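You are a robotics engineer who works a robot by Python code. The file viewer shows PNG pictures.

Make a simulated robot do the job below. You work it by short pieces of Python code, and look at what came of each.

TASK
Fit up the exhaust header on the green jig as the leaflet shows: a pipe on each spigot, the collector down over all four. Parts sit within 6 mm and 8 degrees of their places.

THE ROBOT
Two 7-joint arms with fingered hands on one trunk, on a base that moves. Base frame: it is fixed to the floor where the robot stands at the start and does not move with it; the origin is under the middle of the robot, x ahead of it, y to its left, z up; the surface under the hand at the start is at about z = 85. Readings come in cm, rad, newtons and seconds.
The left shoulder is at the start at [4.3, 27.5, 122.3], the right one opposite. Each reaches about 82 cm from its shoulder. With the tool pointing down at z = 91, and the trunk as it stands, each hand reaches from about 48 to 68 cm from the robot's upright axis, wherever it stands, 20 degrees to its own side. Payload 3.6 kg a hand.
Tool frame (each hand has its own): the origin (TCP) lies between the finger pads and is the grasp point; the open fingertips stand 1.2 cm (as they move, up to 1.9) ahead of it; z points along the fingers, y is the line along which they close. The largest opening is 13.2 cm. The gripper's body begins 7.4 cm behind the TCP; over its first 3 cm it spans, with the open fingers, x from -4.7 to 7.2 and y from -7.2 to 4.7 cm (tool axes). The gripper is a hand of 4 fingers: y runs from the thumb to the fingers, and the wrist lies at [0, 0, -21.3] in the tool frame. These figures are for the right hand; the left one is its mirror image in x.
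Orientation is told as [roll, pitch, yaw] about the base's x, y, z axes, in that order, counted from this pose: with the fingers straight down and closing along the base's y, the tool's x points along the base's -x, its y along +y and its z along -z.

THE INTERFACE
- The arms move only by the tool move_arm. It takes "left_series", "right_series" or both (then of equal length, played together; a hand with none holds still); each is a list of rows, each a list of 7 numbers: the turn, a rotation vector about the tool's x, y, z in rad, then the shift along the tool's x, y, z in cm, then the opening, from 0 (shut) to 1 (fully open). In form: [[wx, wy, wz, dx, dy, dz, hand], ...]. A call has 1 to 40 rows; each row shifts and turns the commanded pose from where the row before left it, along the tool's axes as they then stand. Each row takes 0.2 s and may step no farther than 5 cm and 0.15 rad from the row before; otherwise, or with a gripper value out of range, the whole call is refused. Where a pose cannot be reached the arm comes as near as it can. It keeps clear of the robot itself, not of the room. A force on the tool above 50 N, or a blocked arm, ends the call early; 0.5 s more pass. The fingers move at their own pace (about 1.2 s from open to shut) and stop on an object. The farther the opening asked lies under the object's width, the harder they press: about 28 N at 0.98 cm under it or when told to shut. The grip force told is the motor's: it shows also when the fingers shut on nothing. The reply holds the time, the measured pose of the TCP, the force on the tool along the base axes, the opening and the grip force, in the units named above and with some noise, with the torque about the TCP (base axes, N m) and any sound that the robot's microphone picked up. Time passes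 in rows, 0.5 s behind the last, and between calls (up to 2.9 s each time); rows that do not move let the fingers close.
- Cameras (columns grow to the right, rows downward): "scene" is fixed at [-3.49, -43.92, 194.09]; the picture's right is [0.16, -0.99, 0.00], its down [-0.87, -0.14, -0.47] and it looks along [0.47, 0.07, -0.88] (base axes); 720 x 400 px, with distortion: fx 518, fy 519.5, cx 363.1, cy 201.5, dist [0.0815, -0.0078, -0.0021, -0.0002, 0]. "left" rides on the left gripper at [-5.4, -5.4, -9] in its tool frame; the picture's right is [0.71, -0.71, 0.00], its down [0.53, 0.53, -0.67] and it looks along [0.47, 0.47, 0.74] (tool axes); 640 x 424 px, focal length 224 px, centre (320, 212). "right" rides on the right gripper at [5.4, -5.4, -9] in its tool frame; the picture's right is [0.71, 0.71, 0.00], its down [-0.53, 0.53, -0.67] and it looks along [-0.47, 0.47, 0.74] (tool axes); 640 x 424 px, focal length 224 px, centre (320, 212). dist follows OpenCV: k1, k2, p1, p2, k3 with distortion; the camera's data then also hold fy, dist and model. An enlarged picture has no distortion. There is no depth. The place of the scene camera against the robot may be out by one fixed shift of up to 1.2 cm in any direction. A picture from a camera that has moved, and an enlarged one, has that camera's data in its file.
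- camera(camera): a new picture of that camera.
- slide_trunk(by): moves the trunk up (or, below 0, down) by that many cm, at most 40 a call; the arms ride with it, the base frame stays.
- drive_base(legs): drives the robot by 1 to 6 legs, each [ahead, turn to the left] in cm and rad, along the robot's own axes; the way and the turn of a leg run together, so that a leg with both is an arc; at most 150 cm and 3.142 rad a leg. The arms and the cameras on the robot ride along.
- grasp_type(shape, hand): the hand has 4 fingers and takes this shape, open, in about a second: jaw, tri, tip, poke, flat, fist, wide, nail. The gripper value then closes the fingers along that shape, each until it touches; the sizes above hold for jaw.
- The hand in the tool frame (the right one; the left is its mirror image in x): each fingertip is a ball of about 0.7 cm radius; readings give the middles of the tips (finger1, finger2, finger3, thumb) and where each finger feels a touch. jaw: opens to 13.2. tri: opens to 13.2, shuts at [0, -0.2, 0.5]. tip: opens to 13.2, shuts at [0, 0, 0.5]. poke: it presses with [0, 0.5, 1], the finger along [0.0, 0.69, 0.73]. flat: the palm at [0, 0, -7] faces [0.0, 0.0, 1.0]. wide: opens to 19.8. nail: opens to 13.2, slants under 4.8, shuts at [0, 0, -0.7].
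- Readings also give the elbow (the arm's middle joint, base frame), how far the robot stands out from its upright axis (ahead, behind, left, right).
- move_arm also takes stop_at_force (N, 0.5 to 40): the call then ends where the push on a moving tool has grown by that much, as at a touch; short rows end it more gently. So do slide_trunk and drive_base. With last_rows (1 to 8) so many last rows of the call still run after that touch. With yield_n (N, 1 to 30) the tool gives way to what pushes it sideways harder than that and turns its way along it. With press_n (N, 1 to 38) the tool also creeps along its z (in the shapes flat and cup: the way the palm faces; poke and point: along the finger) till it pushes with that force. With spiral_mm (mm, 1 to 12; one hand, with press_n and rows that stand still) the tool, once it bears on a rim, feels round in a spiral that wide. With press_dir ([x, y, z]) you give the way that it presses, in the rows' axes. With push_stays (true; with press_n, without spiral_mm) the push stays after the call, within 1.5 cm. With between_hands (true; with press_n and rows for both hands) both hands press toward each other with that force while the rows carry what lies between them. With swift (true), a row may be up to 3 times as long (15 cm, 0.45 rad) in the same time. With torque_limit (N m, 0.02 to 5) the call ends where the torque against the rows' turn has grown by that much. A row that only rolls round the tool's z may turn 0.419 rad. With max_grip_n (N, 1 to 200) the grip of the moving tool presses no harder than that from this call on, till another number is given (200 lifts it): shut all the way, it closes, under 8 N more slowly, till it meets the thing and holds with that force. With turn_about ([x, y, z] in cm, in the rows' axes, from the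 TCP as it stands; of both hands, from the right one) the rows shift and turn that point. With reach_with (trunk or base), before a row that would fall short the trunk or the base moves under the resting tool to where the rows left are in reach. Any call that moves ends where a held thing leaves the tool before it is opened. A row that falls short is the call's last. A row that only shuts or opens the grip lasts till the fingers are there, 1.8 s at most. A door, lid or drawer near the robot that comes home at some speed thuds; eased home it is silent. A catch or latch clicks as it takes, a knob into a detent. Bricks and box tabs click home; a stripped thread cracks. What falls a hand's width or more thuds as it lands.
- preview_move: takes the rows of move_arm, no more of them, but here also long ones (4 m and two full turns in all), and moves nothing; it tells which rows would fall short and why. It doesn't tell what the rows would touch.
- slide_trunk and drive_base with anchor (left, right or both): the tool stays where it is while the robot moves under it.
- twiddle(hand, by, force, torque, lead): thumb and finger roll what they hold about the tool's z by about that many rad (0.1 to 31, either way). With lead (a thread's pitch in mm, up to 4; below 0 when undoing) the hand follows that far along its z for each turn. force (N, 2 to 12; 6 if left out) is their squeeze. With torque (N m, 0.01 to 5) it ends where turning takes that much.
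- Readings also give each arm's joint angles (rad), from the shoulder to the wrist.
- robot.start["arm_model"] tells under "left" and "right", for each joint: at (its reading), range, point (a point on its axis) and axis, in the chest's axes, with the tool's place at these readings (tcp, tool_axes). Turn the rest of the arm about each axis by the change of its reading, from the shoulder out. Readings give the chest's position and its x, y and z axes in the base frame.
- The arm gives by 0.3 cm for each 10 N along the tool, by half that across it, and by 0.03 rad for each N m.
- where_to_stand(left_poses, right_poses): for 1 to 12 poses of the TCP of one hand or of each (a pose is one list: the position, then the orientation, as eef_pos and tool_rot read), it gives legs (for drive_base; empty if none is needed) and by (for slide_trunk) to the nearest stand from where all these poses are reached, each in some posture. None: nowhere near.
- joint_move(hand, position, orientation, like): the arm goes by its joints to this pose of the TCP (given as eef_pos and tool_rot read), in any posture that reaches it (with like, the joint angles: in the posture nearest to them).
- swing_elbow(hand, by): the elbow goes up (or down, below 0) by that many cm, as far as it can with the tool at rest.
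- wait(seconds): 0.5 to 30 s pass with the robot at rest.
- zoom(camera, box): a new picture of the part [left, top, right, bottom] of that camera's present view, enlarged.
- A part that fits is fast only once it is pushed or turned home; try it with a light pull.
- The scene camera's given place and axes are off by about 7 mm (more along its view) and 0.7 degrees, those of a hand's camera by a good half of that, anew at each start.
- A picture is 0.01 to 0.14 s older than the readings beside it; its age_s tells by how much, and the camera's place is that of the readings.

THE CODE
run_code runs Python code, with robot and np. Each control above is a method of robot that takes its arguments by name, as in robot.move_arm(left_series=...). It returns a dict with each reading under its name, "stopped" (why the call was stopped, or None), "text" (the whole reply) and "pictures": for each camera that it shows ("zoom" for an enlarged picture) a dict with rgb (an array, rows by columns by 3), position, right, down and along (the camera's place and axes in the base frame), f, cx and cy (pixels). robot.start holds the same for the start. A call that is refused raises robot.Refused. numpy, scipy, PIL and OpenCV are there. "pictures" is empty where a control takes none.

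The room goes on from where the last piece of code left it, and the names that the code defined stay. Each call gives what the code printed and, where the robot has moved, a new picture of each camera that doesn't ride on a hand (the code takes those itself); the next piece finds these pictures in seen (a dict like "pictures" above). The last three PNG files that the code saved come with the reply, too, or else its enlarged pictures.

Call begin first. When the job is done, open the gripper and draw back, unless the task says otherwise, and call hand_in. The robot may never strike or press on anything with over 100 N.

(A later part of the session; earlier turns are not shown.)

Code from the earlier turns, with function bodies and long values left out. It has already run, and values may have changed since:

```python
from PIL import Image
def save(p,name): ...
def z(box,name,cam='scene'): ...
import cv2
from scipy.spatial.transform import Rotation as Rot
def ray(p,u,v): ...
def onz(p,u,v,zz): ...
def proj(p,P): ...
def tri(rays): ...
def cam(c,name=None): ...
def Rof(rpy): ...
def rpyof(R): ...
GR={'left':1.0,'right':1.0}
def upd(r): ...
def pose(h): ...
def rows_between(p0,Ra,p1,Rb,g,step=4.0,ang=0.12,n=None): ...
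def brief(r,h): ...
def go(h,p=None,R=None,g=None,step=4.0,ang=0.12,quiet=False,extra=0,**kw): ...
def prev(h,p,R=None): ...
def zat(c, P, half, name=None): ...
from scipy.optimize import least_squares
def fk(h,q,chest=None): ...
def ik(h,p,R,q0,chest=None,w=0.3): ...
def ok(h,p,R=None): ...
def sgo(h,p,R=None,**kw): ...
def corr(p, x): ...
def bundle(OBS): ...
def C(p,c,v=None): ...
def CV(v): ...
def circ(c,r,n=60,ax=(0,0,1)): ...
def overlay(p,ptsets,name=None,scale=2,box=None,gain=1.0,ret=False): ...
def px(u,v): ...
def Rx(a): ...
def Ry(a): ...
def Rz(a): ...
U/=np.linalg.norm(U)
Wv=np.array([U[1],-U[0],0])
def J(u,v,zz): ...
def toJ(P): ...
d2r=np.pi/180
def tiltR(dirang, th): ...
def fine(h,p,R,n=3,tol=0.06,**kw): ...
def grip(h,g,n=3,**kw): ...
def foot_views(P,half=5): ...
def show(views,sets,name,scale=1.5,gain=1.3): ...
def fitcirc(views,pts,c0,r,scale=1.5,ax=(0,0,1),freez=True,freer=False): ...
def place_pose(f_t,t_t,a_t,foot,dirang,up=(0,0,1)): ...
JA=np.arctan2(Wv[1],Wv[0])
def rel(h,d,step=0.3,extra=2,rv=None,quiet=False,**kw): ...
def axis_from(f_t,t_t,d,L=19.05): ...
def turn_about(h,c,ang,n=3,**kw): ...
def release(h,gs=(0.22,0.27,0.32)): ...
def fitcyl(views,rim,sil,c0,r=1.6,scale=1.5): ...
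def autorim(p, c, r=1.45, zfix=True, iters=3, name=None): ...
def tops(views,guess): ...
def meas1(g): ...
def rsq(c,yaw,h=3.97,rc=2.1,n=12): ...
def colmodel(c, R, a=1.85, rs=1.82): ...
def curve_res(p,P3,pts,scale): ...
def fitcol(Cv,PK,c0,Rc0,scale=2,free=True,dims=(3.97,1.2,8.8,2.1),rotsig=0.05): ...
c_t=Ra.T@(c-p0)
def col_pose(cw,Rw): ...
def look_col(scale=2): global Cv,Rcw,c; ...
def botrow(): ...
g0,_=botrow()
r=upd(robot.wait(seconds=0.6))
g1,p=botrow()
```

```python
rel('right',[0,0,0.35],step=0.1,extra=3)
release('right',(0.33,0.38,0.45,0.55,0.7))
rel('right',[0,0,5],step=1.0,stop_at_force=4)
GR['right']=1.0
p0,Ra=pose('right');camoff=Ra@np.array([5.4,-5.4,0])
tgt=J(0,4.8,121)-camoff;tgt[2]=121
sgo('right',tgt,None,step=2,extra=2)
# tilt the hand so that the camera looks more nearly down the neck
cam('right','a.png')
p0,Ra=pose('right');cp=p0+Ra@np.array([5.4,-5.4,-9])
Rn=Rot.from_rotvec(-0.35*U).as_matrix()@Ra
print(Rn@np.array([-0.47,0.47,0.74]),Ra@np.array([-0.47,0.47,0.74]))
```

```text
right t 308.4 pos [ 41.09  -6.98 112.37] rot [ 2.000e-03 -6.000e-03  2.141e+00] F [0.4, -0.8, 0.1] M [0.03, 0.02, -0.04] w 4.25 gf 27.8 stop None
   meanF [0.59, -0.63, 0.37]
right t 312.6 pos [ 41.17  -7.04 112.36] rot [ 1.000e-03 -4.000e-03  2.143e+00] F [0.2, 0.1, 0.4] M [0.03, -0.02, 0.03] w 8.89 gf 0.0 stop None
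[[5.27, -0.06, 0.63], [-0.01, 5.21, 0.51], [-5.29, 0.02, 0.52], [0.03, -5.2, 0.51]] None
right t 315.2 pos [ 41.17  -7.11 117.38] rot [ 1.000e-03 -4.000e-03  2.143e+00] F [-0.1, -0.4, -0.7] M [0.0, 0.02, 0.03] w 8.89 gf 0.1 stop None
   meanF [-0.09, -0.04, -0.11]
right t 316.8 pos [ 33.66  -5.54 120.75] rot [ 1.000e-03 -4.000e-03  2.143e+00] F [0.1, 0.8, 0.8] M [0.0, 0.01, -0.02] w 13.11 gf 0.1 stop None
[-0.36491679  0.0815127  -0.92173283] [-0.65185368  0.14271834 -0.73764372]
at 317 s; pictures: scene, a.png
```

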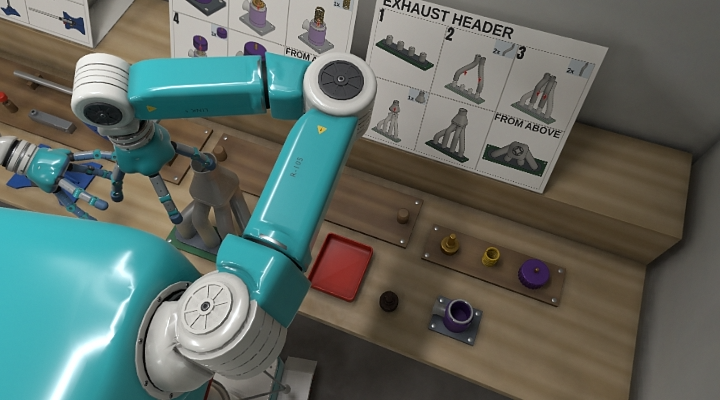

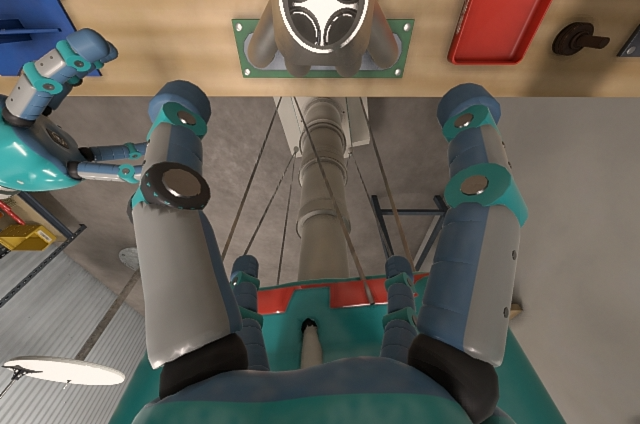

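```python
Rn=Rot.from_rotvec(-0.3*U).as_matrix()@Ra
tgt=J(0,4.8,134)-Rn@np.array([5.4,-5.4,-9])
sgo('right',tgt,Rn,step=2,ang=0.06,extra=2)
q=C(zat('right',J(0,4.8,106),6),'r');save(q,'a.png')
q2=C(zat('right',J(0,3,100),16),'r');save(q2,'b.png')
Cv={'left':C(zat('left',J(0,4.8,108),8),'l')}
c=J(0,4.8,104.8);Rcw=Rz(JA)
sets=[c+rsq([0,0,0],0,3.93,2.04)@Rcw.T,c+rsq([0,0,1.24],0,3.93,2.04)@Rcw.T,c+circ([0,0,8.87],2.33)]
show(Cv,sets,['c.png'],scale=1.5)
```

```text
right t 318.5 pos [ 36.96  -6.3  123.31] rot [-0.212  0.202  2.123] F [1.0, 1.0, -0.1] M [0.0, -0.01, -0.02] w 13.11 gf 0.1 stop None
at 318 s; pictures: scene, a.png, b.png, c.png
```

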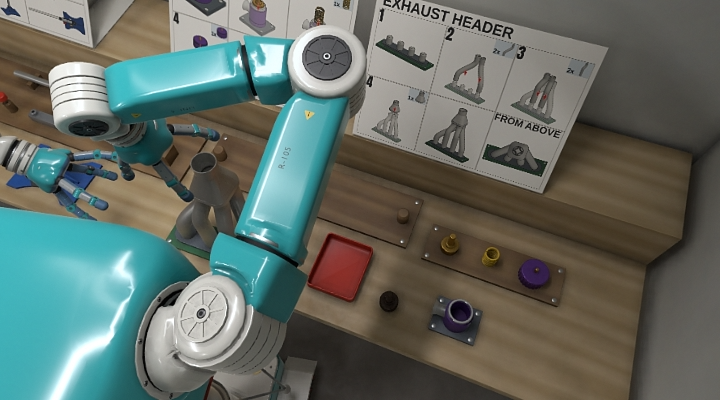

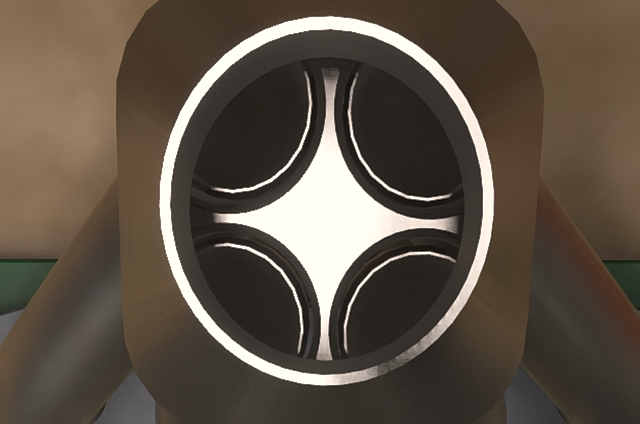

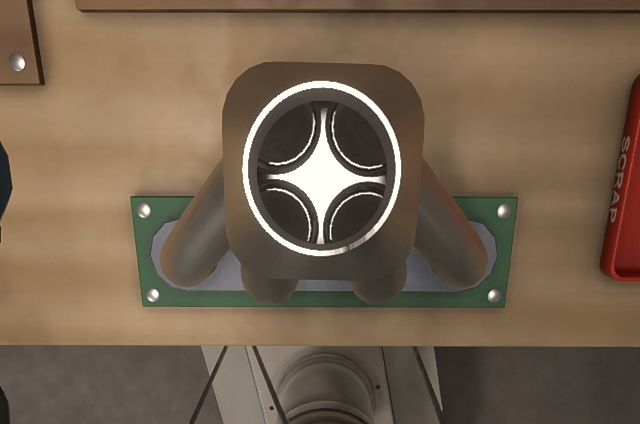

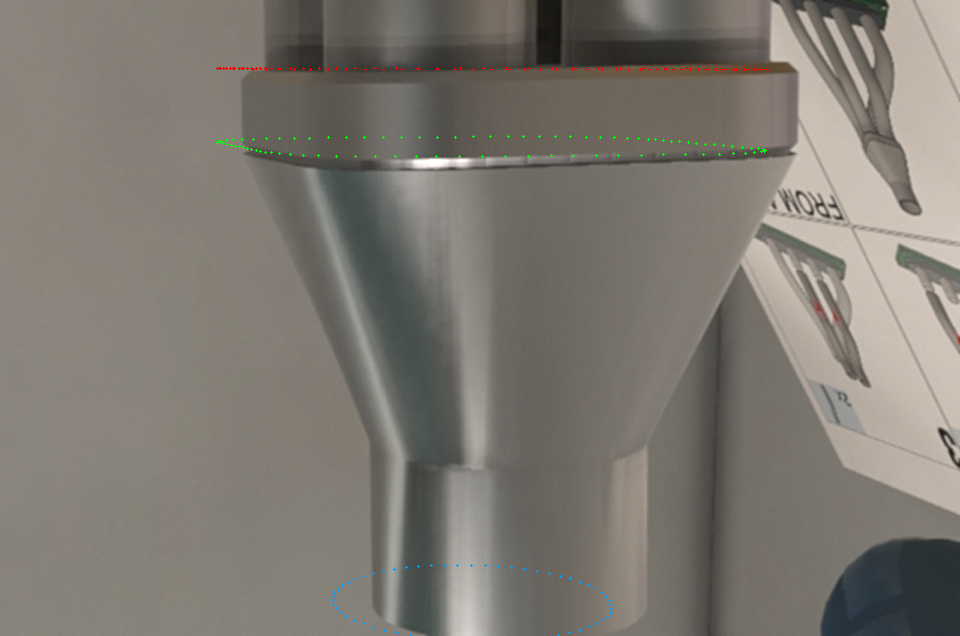

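```python
sgo('right',[40,-12,128],[0,0,123*d2r],step=2,quiet=True)
sgo('right',[30,-52,122],[0,0,123*d2r],step=3,quiet=True)
LA=z([340,0,640,200],'a.png')
LB=z([392,98,512,165],'b.png')
Image.fromarray(cv2.resize(np.clip(np.asarray(LA['rgb'])*1.6,0,255).astype('uint8'),None,fx=2,fy=2,interpolation=cv2.INTER_CUBIC)).save('a.png')
Image.fromarray(cv2.resize(np.clip(np.asarray(LB['rgb'])[:,160:520]*1.8,0,255).astype('uint8'),None,fx=3,fy=3,interpolation=cv2.INTER_CUBIC)).save('b.png')
```

```text
at 323 s; pictures: scene, a.png, b.png
```

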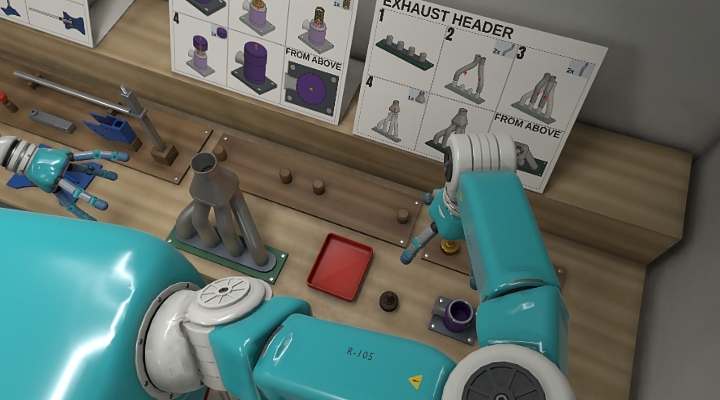

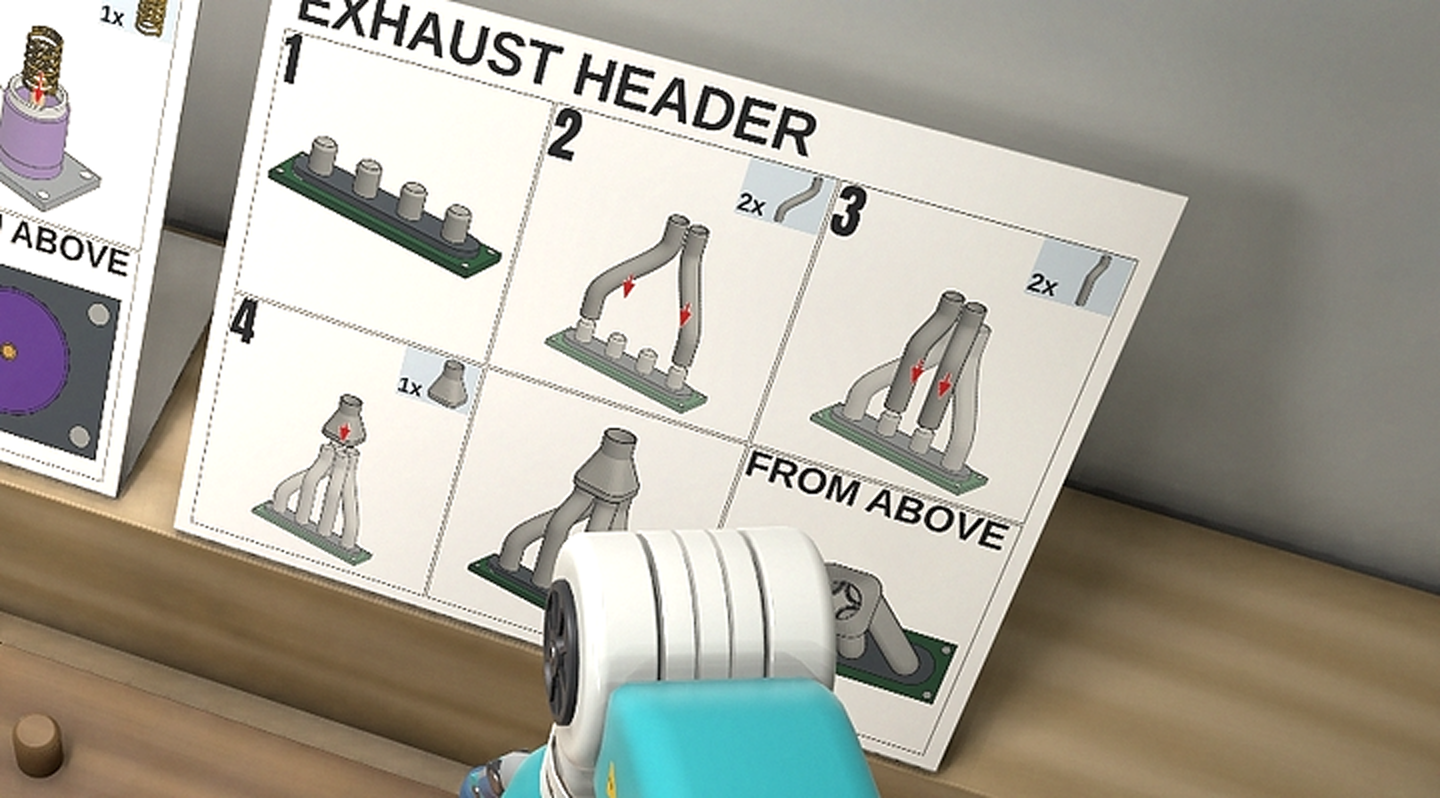

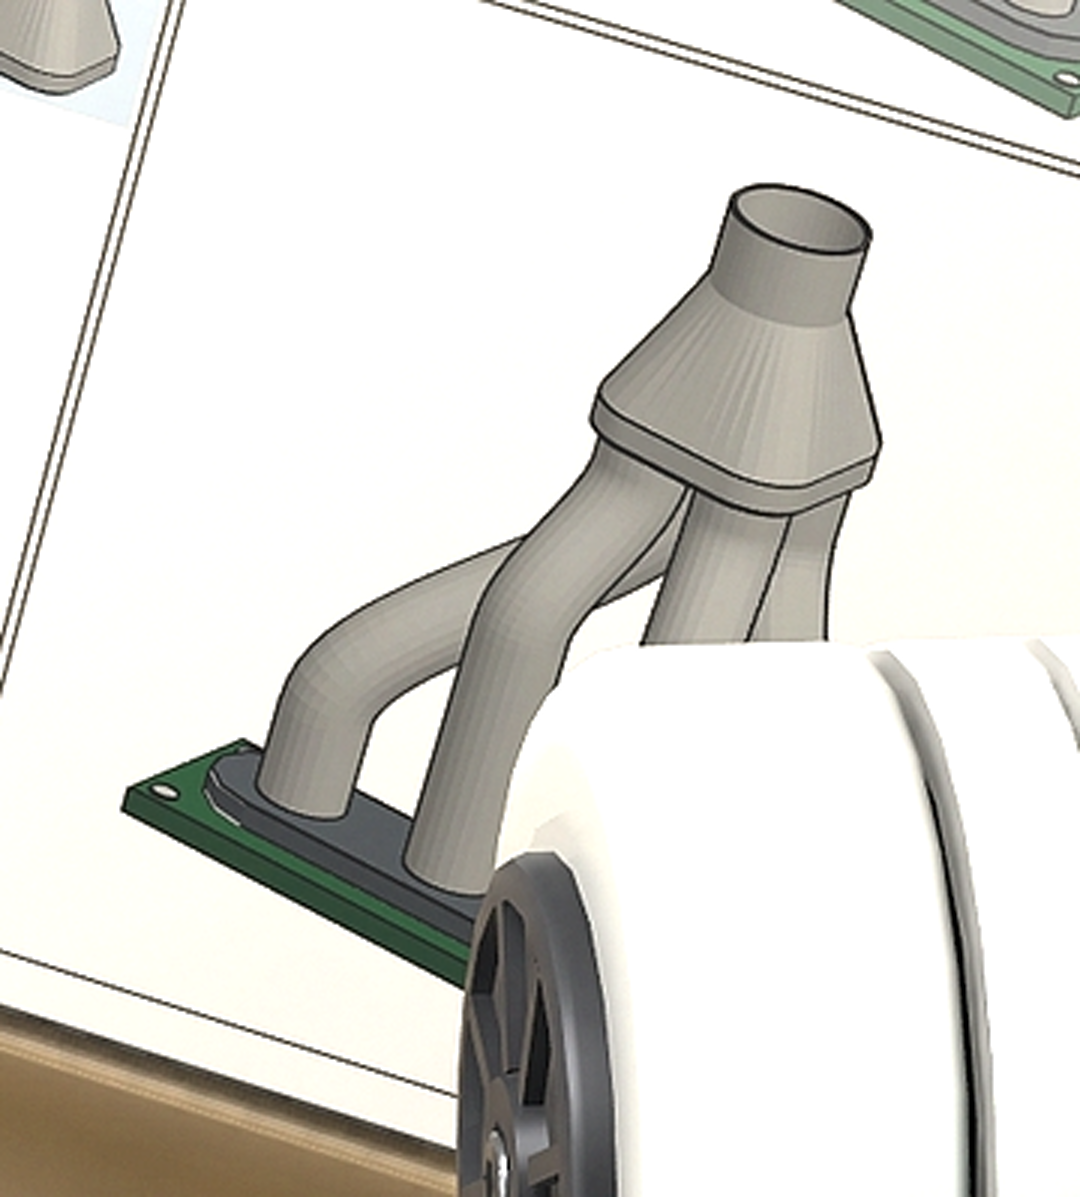

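```python
sgo('right',[22,-66,118],[0,0,123*d2r],step=3,quiet=True)
LB=z([392,98,512,165],'b.png')
LC=z([476,55,596,122],'c.png')
Image.fromarray(cv2.resize(np.clip(np.asarray(LB['rgb'])[:,160:520]*1.6,0,255).astype('uint8'),None,fx=3,fy=3,interpolation=cv2.INTER_CUBIC)).save('b.png')
Image.fromarray(cv2.resize(np.clip(np.asarray(LC['rgb'])[:,180:540]*1.6,0,255).astype('uint8'),None,fx=3,fy=3,interpolation=cv2.INTER_CUBIC)).save('c.png')
```

```text
at 325 s; pictures: scene, b.png, c.png
```

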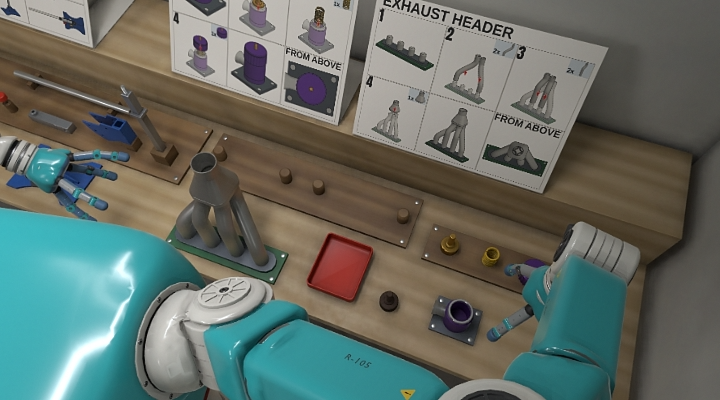

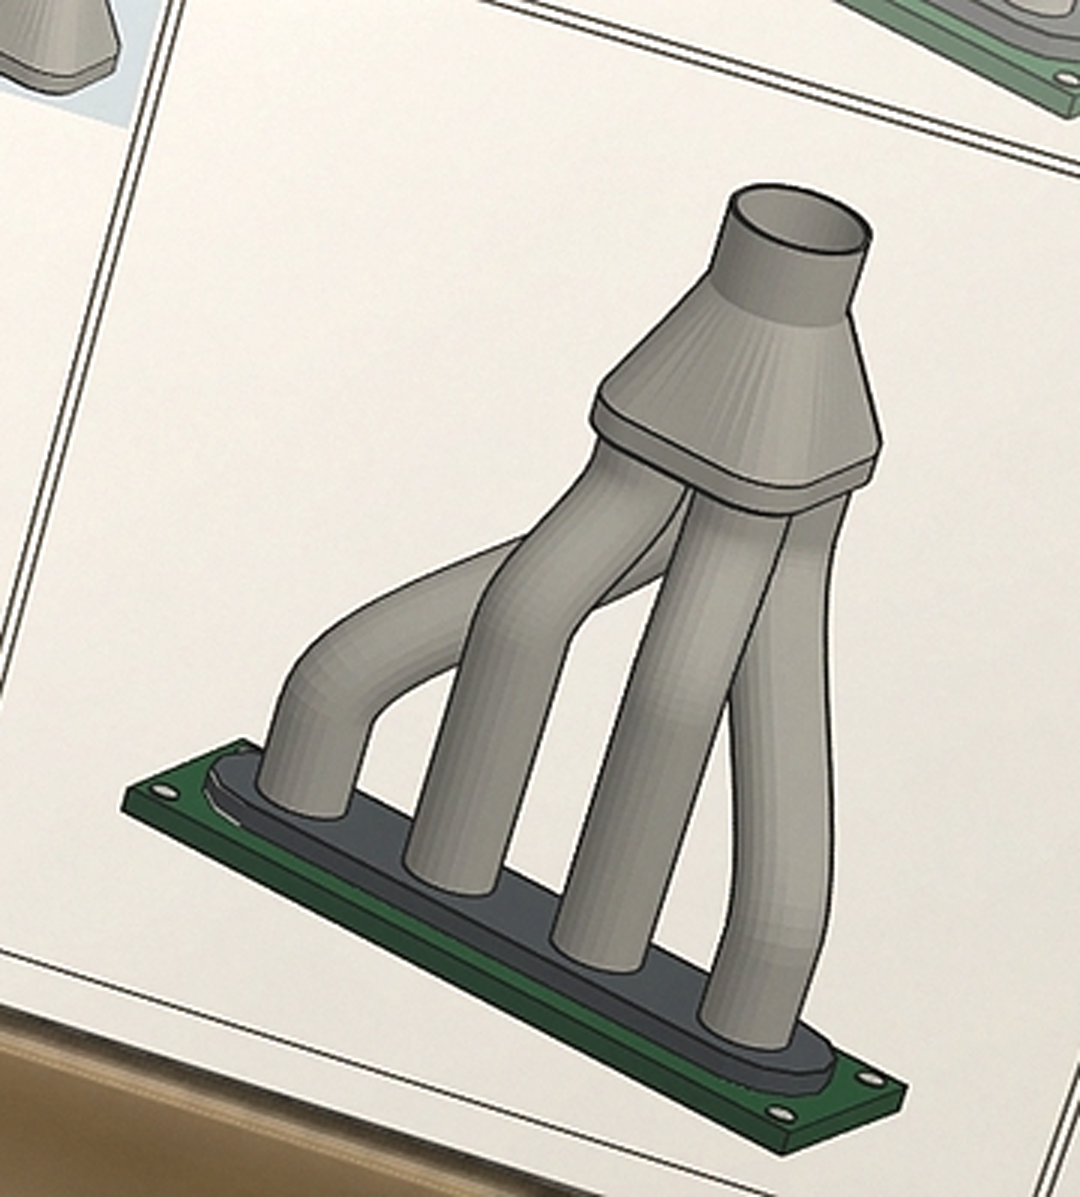

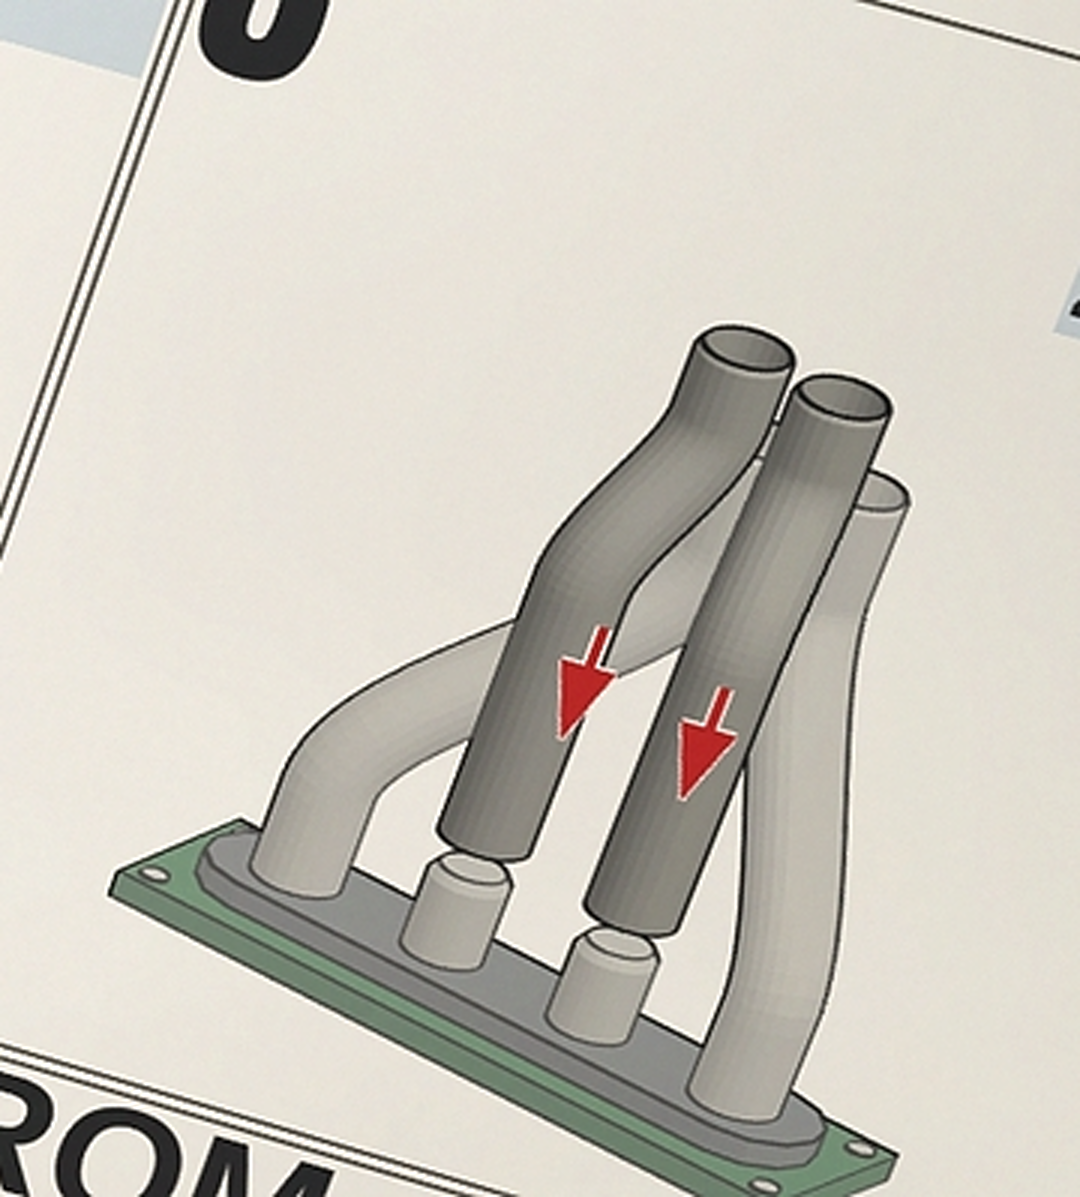

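```python
def unpx(a,s,x0=0): return ((a[0]+0.5)/s-0.5+x0,(a[1]+0.5)/s-0.5)
cr=[ray(LA,*unpx(a,2))[1] for a in [(285,29),(1139,261),(924,754),(191,522)]]
dx=np.cross(np.cross(cr[0],cr[1]),np.cross(cr[3],cr[2]));dx/=np.linalg.norm(dx)
dy=np.cross(np.cross(cr[0],cr[3]),np.cross(cr[1],cr[2]));dy/=np.linalg.norm(dy)
dx*=-np.sign(dx[1]);dy*=np.sign(dy[2]);print(dx,dy,dx@dy)
nn=np.cross(dx,dy);nn/=np.linalg.norm(nn);dy=np.cross(nn,dx);O=np.array([62.44,-30.75,99.2])
def onleaf(p,a,s,x0):
    o,d=ray(p,*unpx(a,s,x0));X=o+d*((O-o)@nn)/(d@nn)-O;return np.array([X@dx,X@dy])
def ortho(x,P):
    az,el,s,ox,oy=x;P=np.array(P,float);X=-P[...,0];Y=P[...,1];Z=P[...,2]
    return np.stack([ox+s*(X*np.cos(az)+Y*np.sin(az)),oy+s*((-X*np.sin(az)+Y*np.cos(az))*np.sin(el)+Z*np.cos(el))],-1)
m5=[((13.5,-3.8,0),(128,790)),((13.5,3.8,0),(243,740)),((-13.5,-3.8,0),(786,1131)),((-13.5,3.8,0),(908,1087)),((12.6,-2.9,0.08),(164,792)),((-12.6,-2.9,0.08),(780,1113)),((-12.6,2.9,0.08),(870,1079))]
m3=[((13.5,-3.8,0),(116,874)),((13.5,3.8,0),(240,820)),((-13.5,3.8,0),(899,1155)),((12.6,-2.9,0.08),(153,874)),((-12.6,-2.9,0.08),(765,1186)),((-12.6,2.9,0.08),(861,1149))]
def f(x):
    a=[x[0],x[1],*x[2:5]];b=[x[0],x[1],*x[5:8]];o=[]
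    for P,q in m5+[((0,4.8,x[8]),(801,218))]: o+=list((ortho(a,P)-onleaf(LB,q,3,160))/a[2])
    for P,q in m3+[((-1.85,6.65,x[9]),(861,492)),((3,0,x[10]),(474,869)),((-3,0,x[10]),(622,945))]: o+=list((ortho(b,P)-onleaf(LC,q,3,180))/b[2])
    return np.array(o)
s=least_squares(f,[0.5,0.4,0.35,15,3,0.35,28,15,27,20,4.4]);print(np.round(s.x,3),np.round(s.fun,2))
Cv={'scene':C(zat('scene',J(0,4.8,109),9),'s'),'left':C(zat('left',J(0,4.8,110),9),'l')}
show(Cv,sets,['a.png','b.png'],scale=2,gain=1.5)
```

```text
[-0.20701021 -0.97833777 -0.00140451] [ 0.48151269 -0.10182249  0.87050428] -0.0012838793640294593
[ 0.439  0.435  0.352 20.984  3.802  0.316 34.477 16.78  27.79  19.91
  4.372] [-0.    0.07 -0.04 -0.05  0.06 -0.01 -0.07 -0.01  0.01 -0.01  0.   -0.
 -0.    0.02  0.04 -0.    0.02  0.11 -0.04 -0.02 -0.01 -0.06  0.04 -0.
  0.03 -0.02  0.03 -0.   -0.01 -0.   -0.   -0.01 -0.05  0.01]
at 325 s; pictures: a.png, b.png
```

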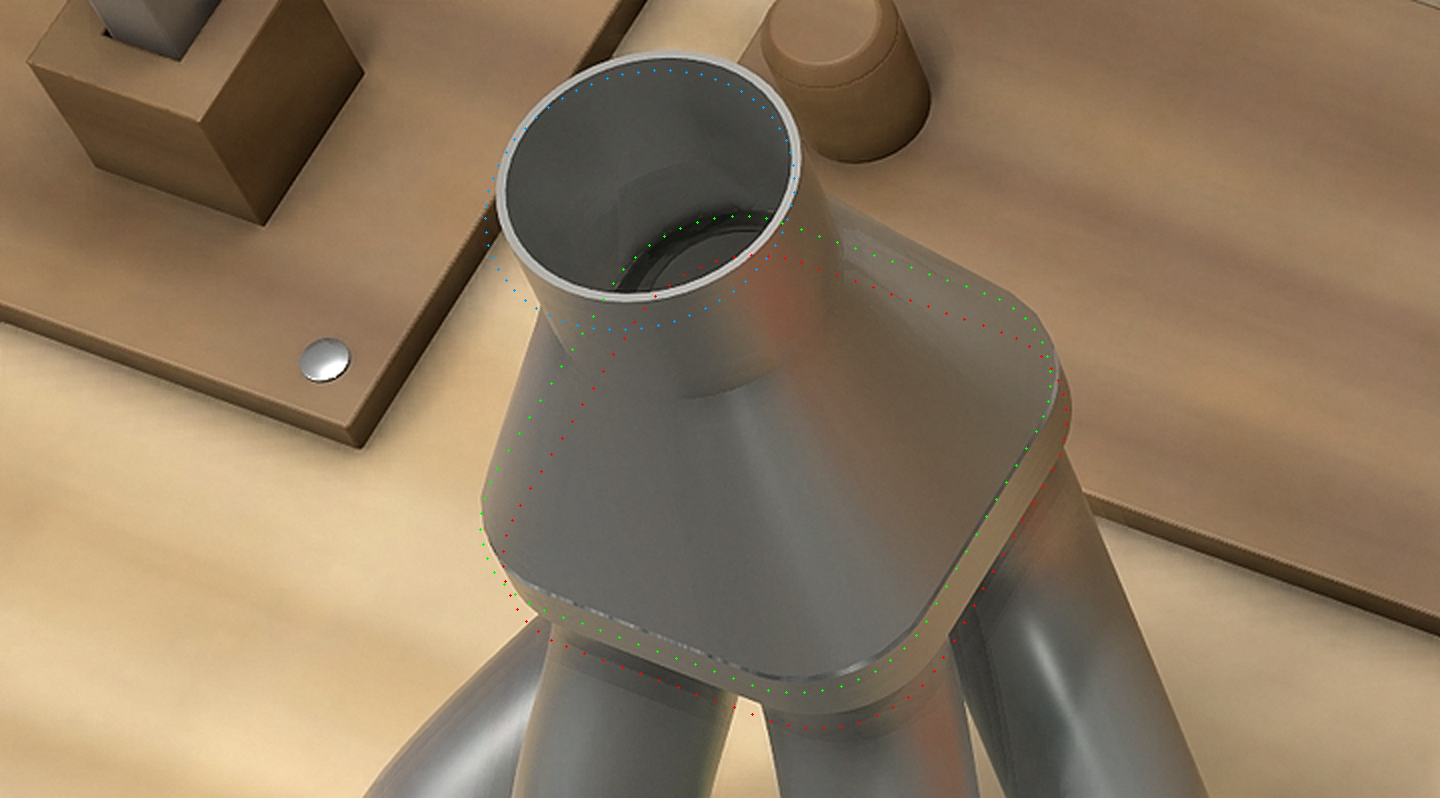

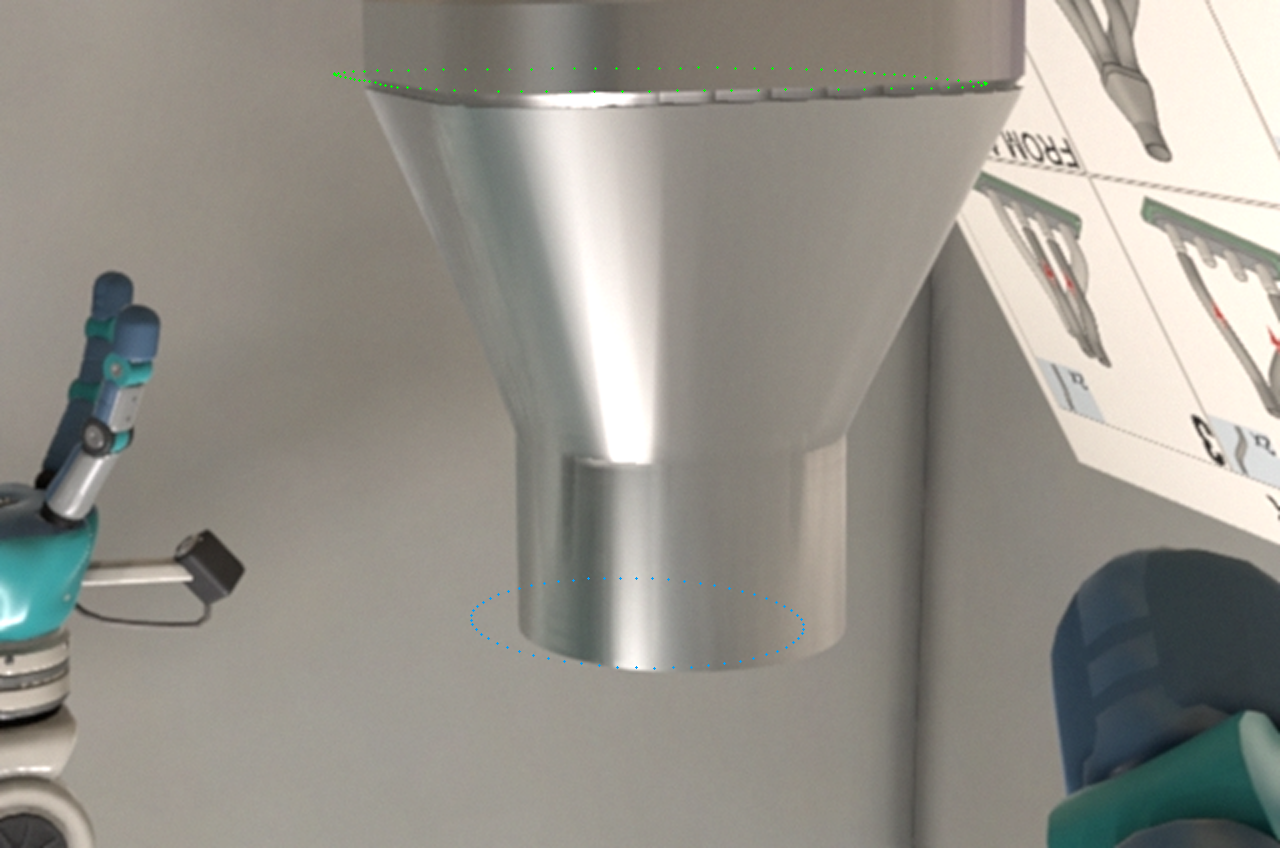

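```python
sgo('left',[36,22,112],Rx(-0.6)@Rof([0,0,2.36]),step=2,ang=0.08)
zat('left',J(0,2,98),22,'c.png')
sgo('left',[34,30,120],Rx(-0.3)@Rof([0,0,2.36]),step=3)
r=upd(robot.wait(seconds=8))
Cv={'scene':C(zat('scene',J(0,4.8,109),9),'s')}
show(Cv,sets,['a.png'],scale=1.5,gain=1.5)
z([130,130,350,300],'b.png')
```

```text
left t 327.1 pos [ 36.08  21.78 111.92] rot [0.458 0.407 2.46 ] F [-0.8, 0.2, 0.1] M [0.01, -0.02, 0.01] w 13.19 gf 0.0 stop None
left t 328.4 pos [ 33.99  30.13 120.14] rot [0.213 0.215 2.38 ] F [-0.4, -0.1, -0.3] M [0.01, 0.01, 0.02] w 13.19 gf 0.0 stop None
at 336 s; pictures: scene, c.png, a.png, b.png
```

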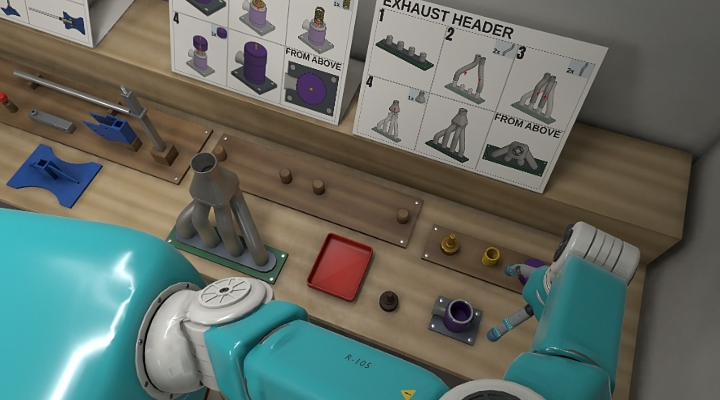

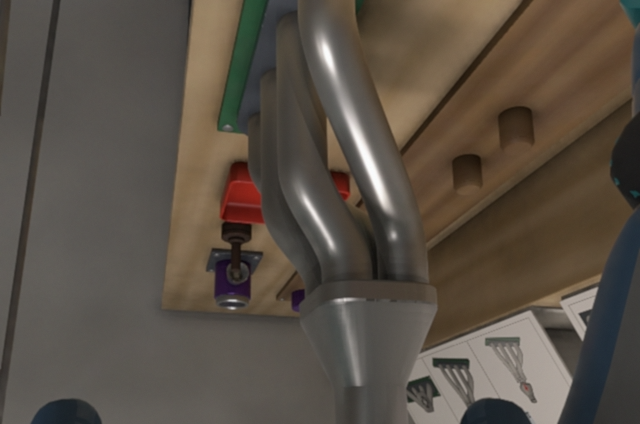

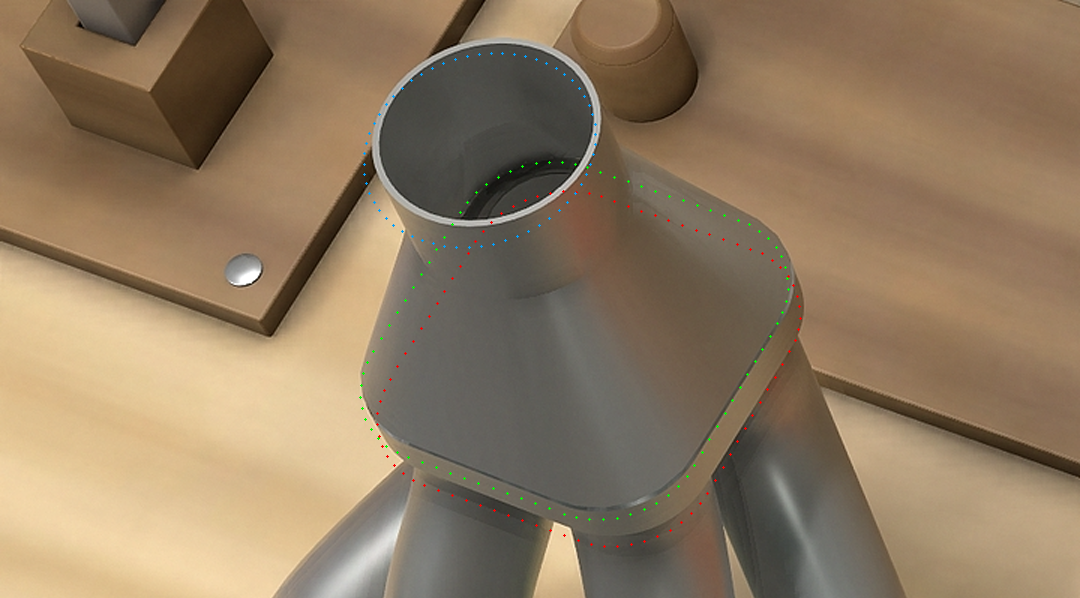

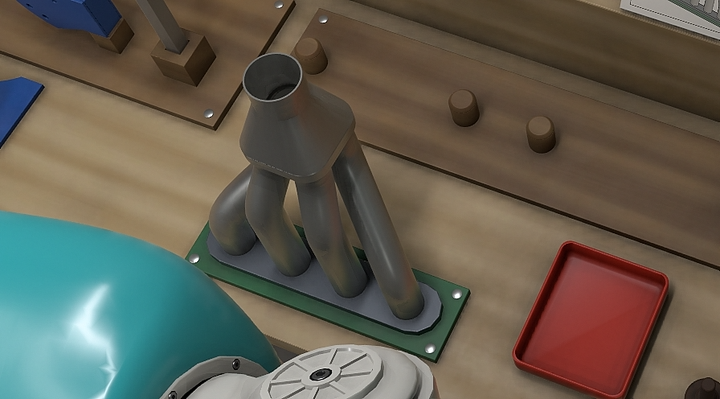

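Request:
hand_in()

```text
Handed in.
```

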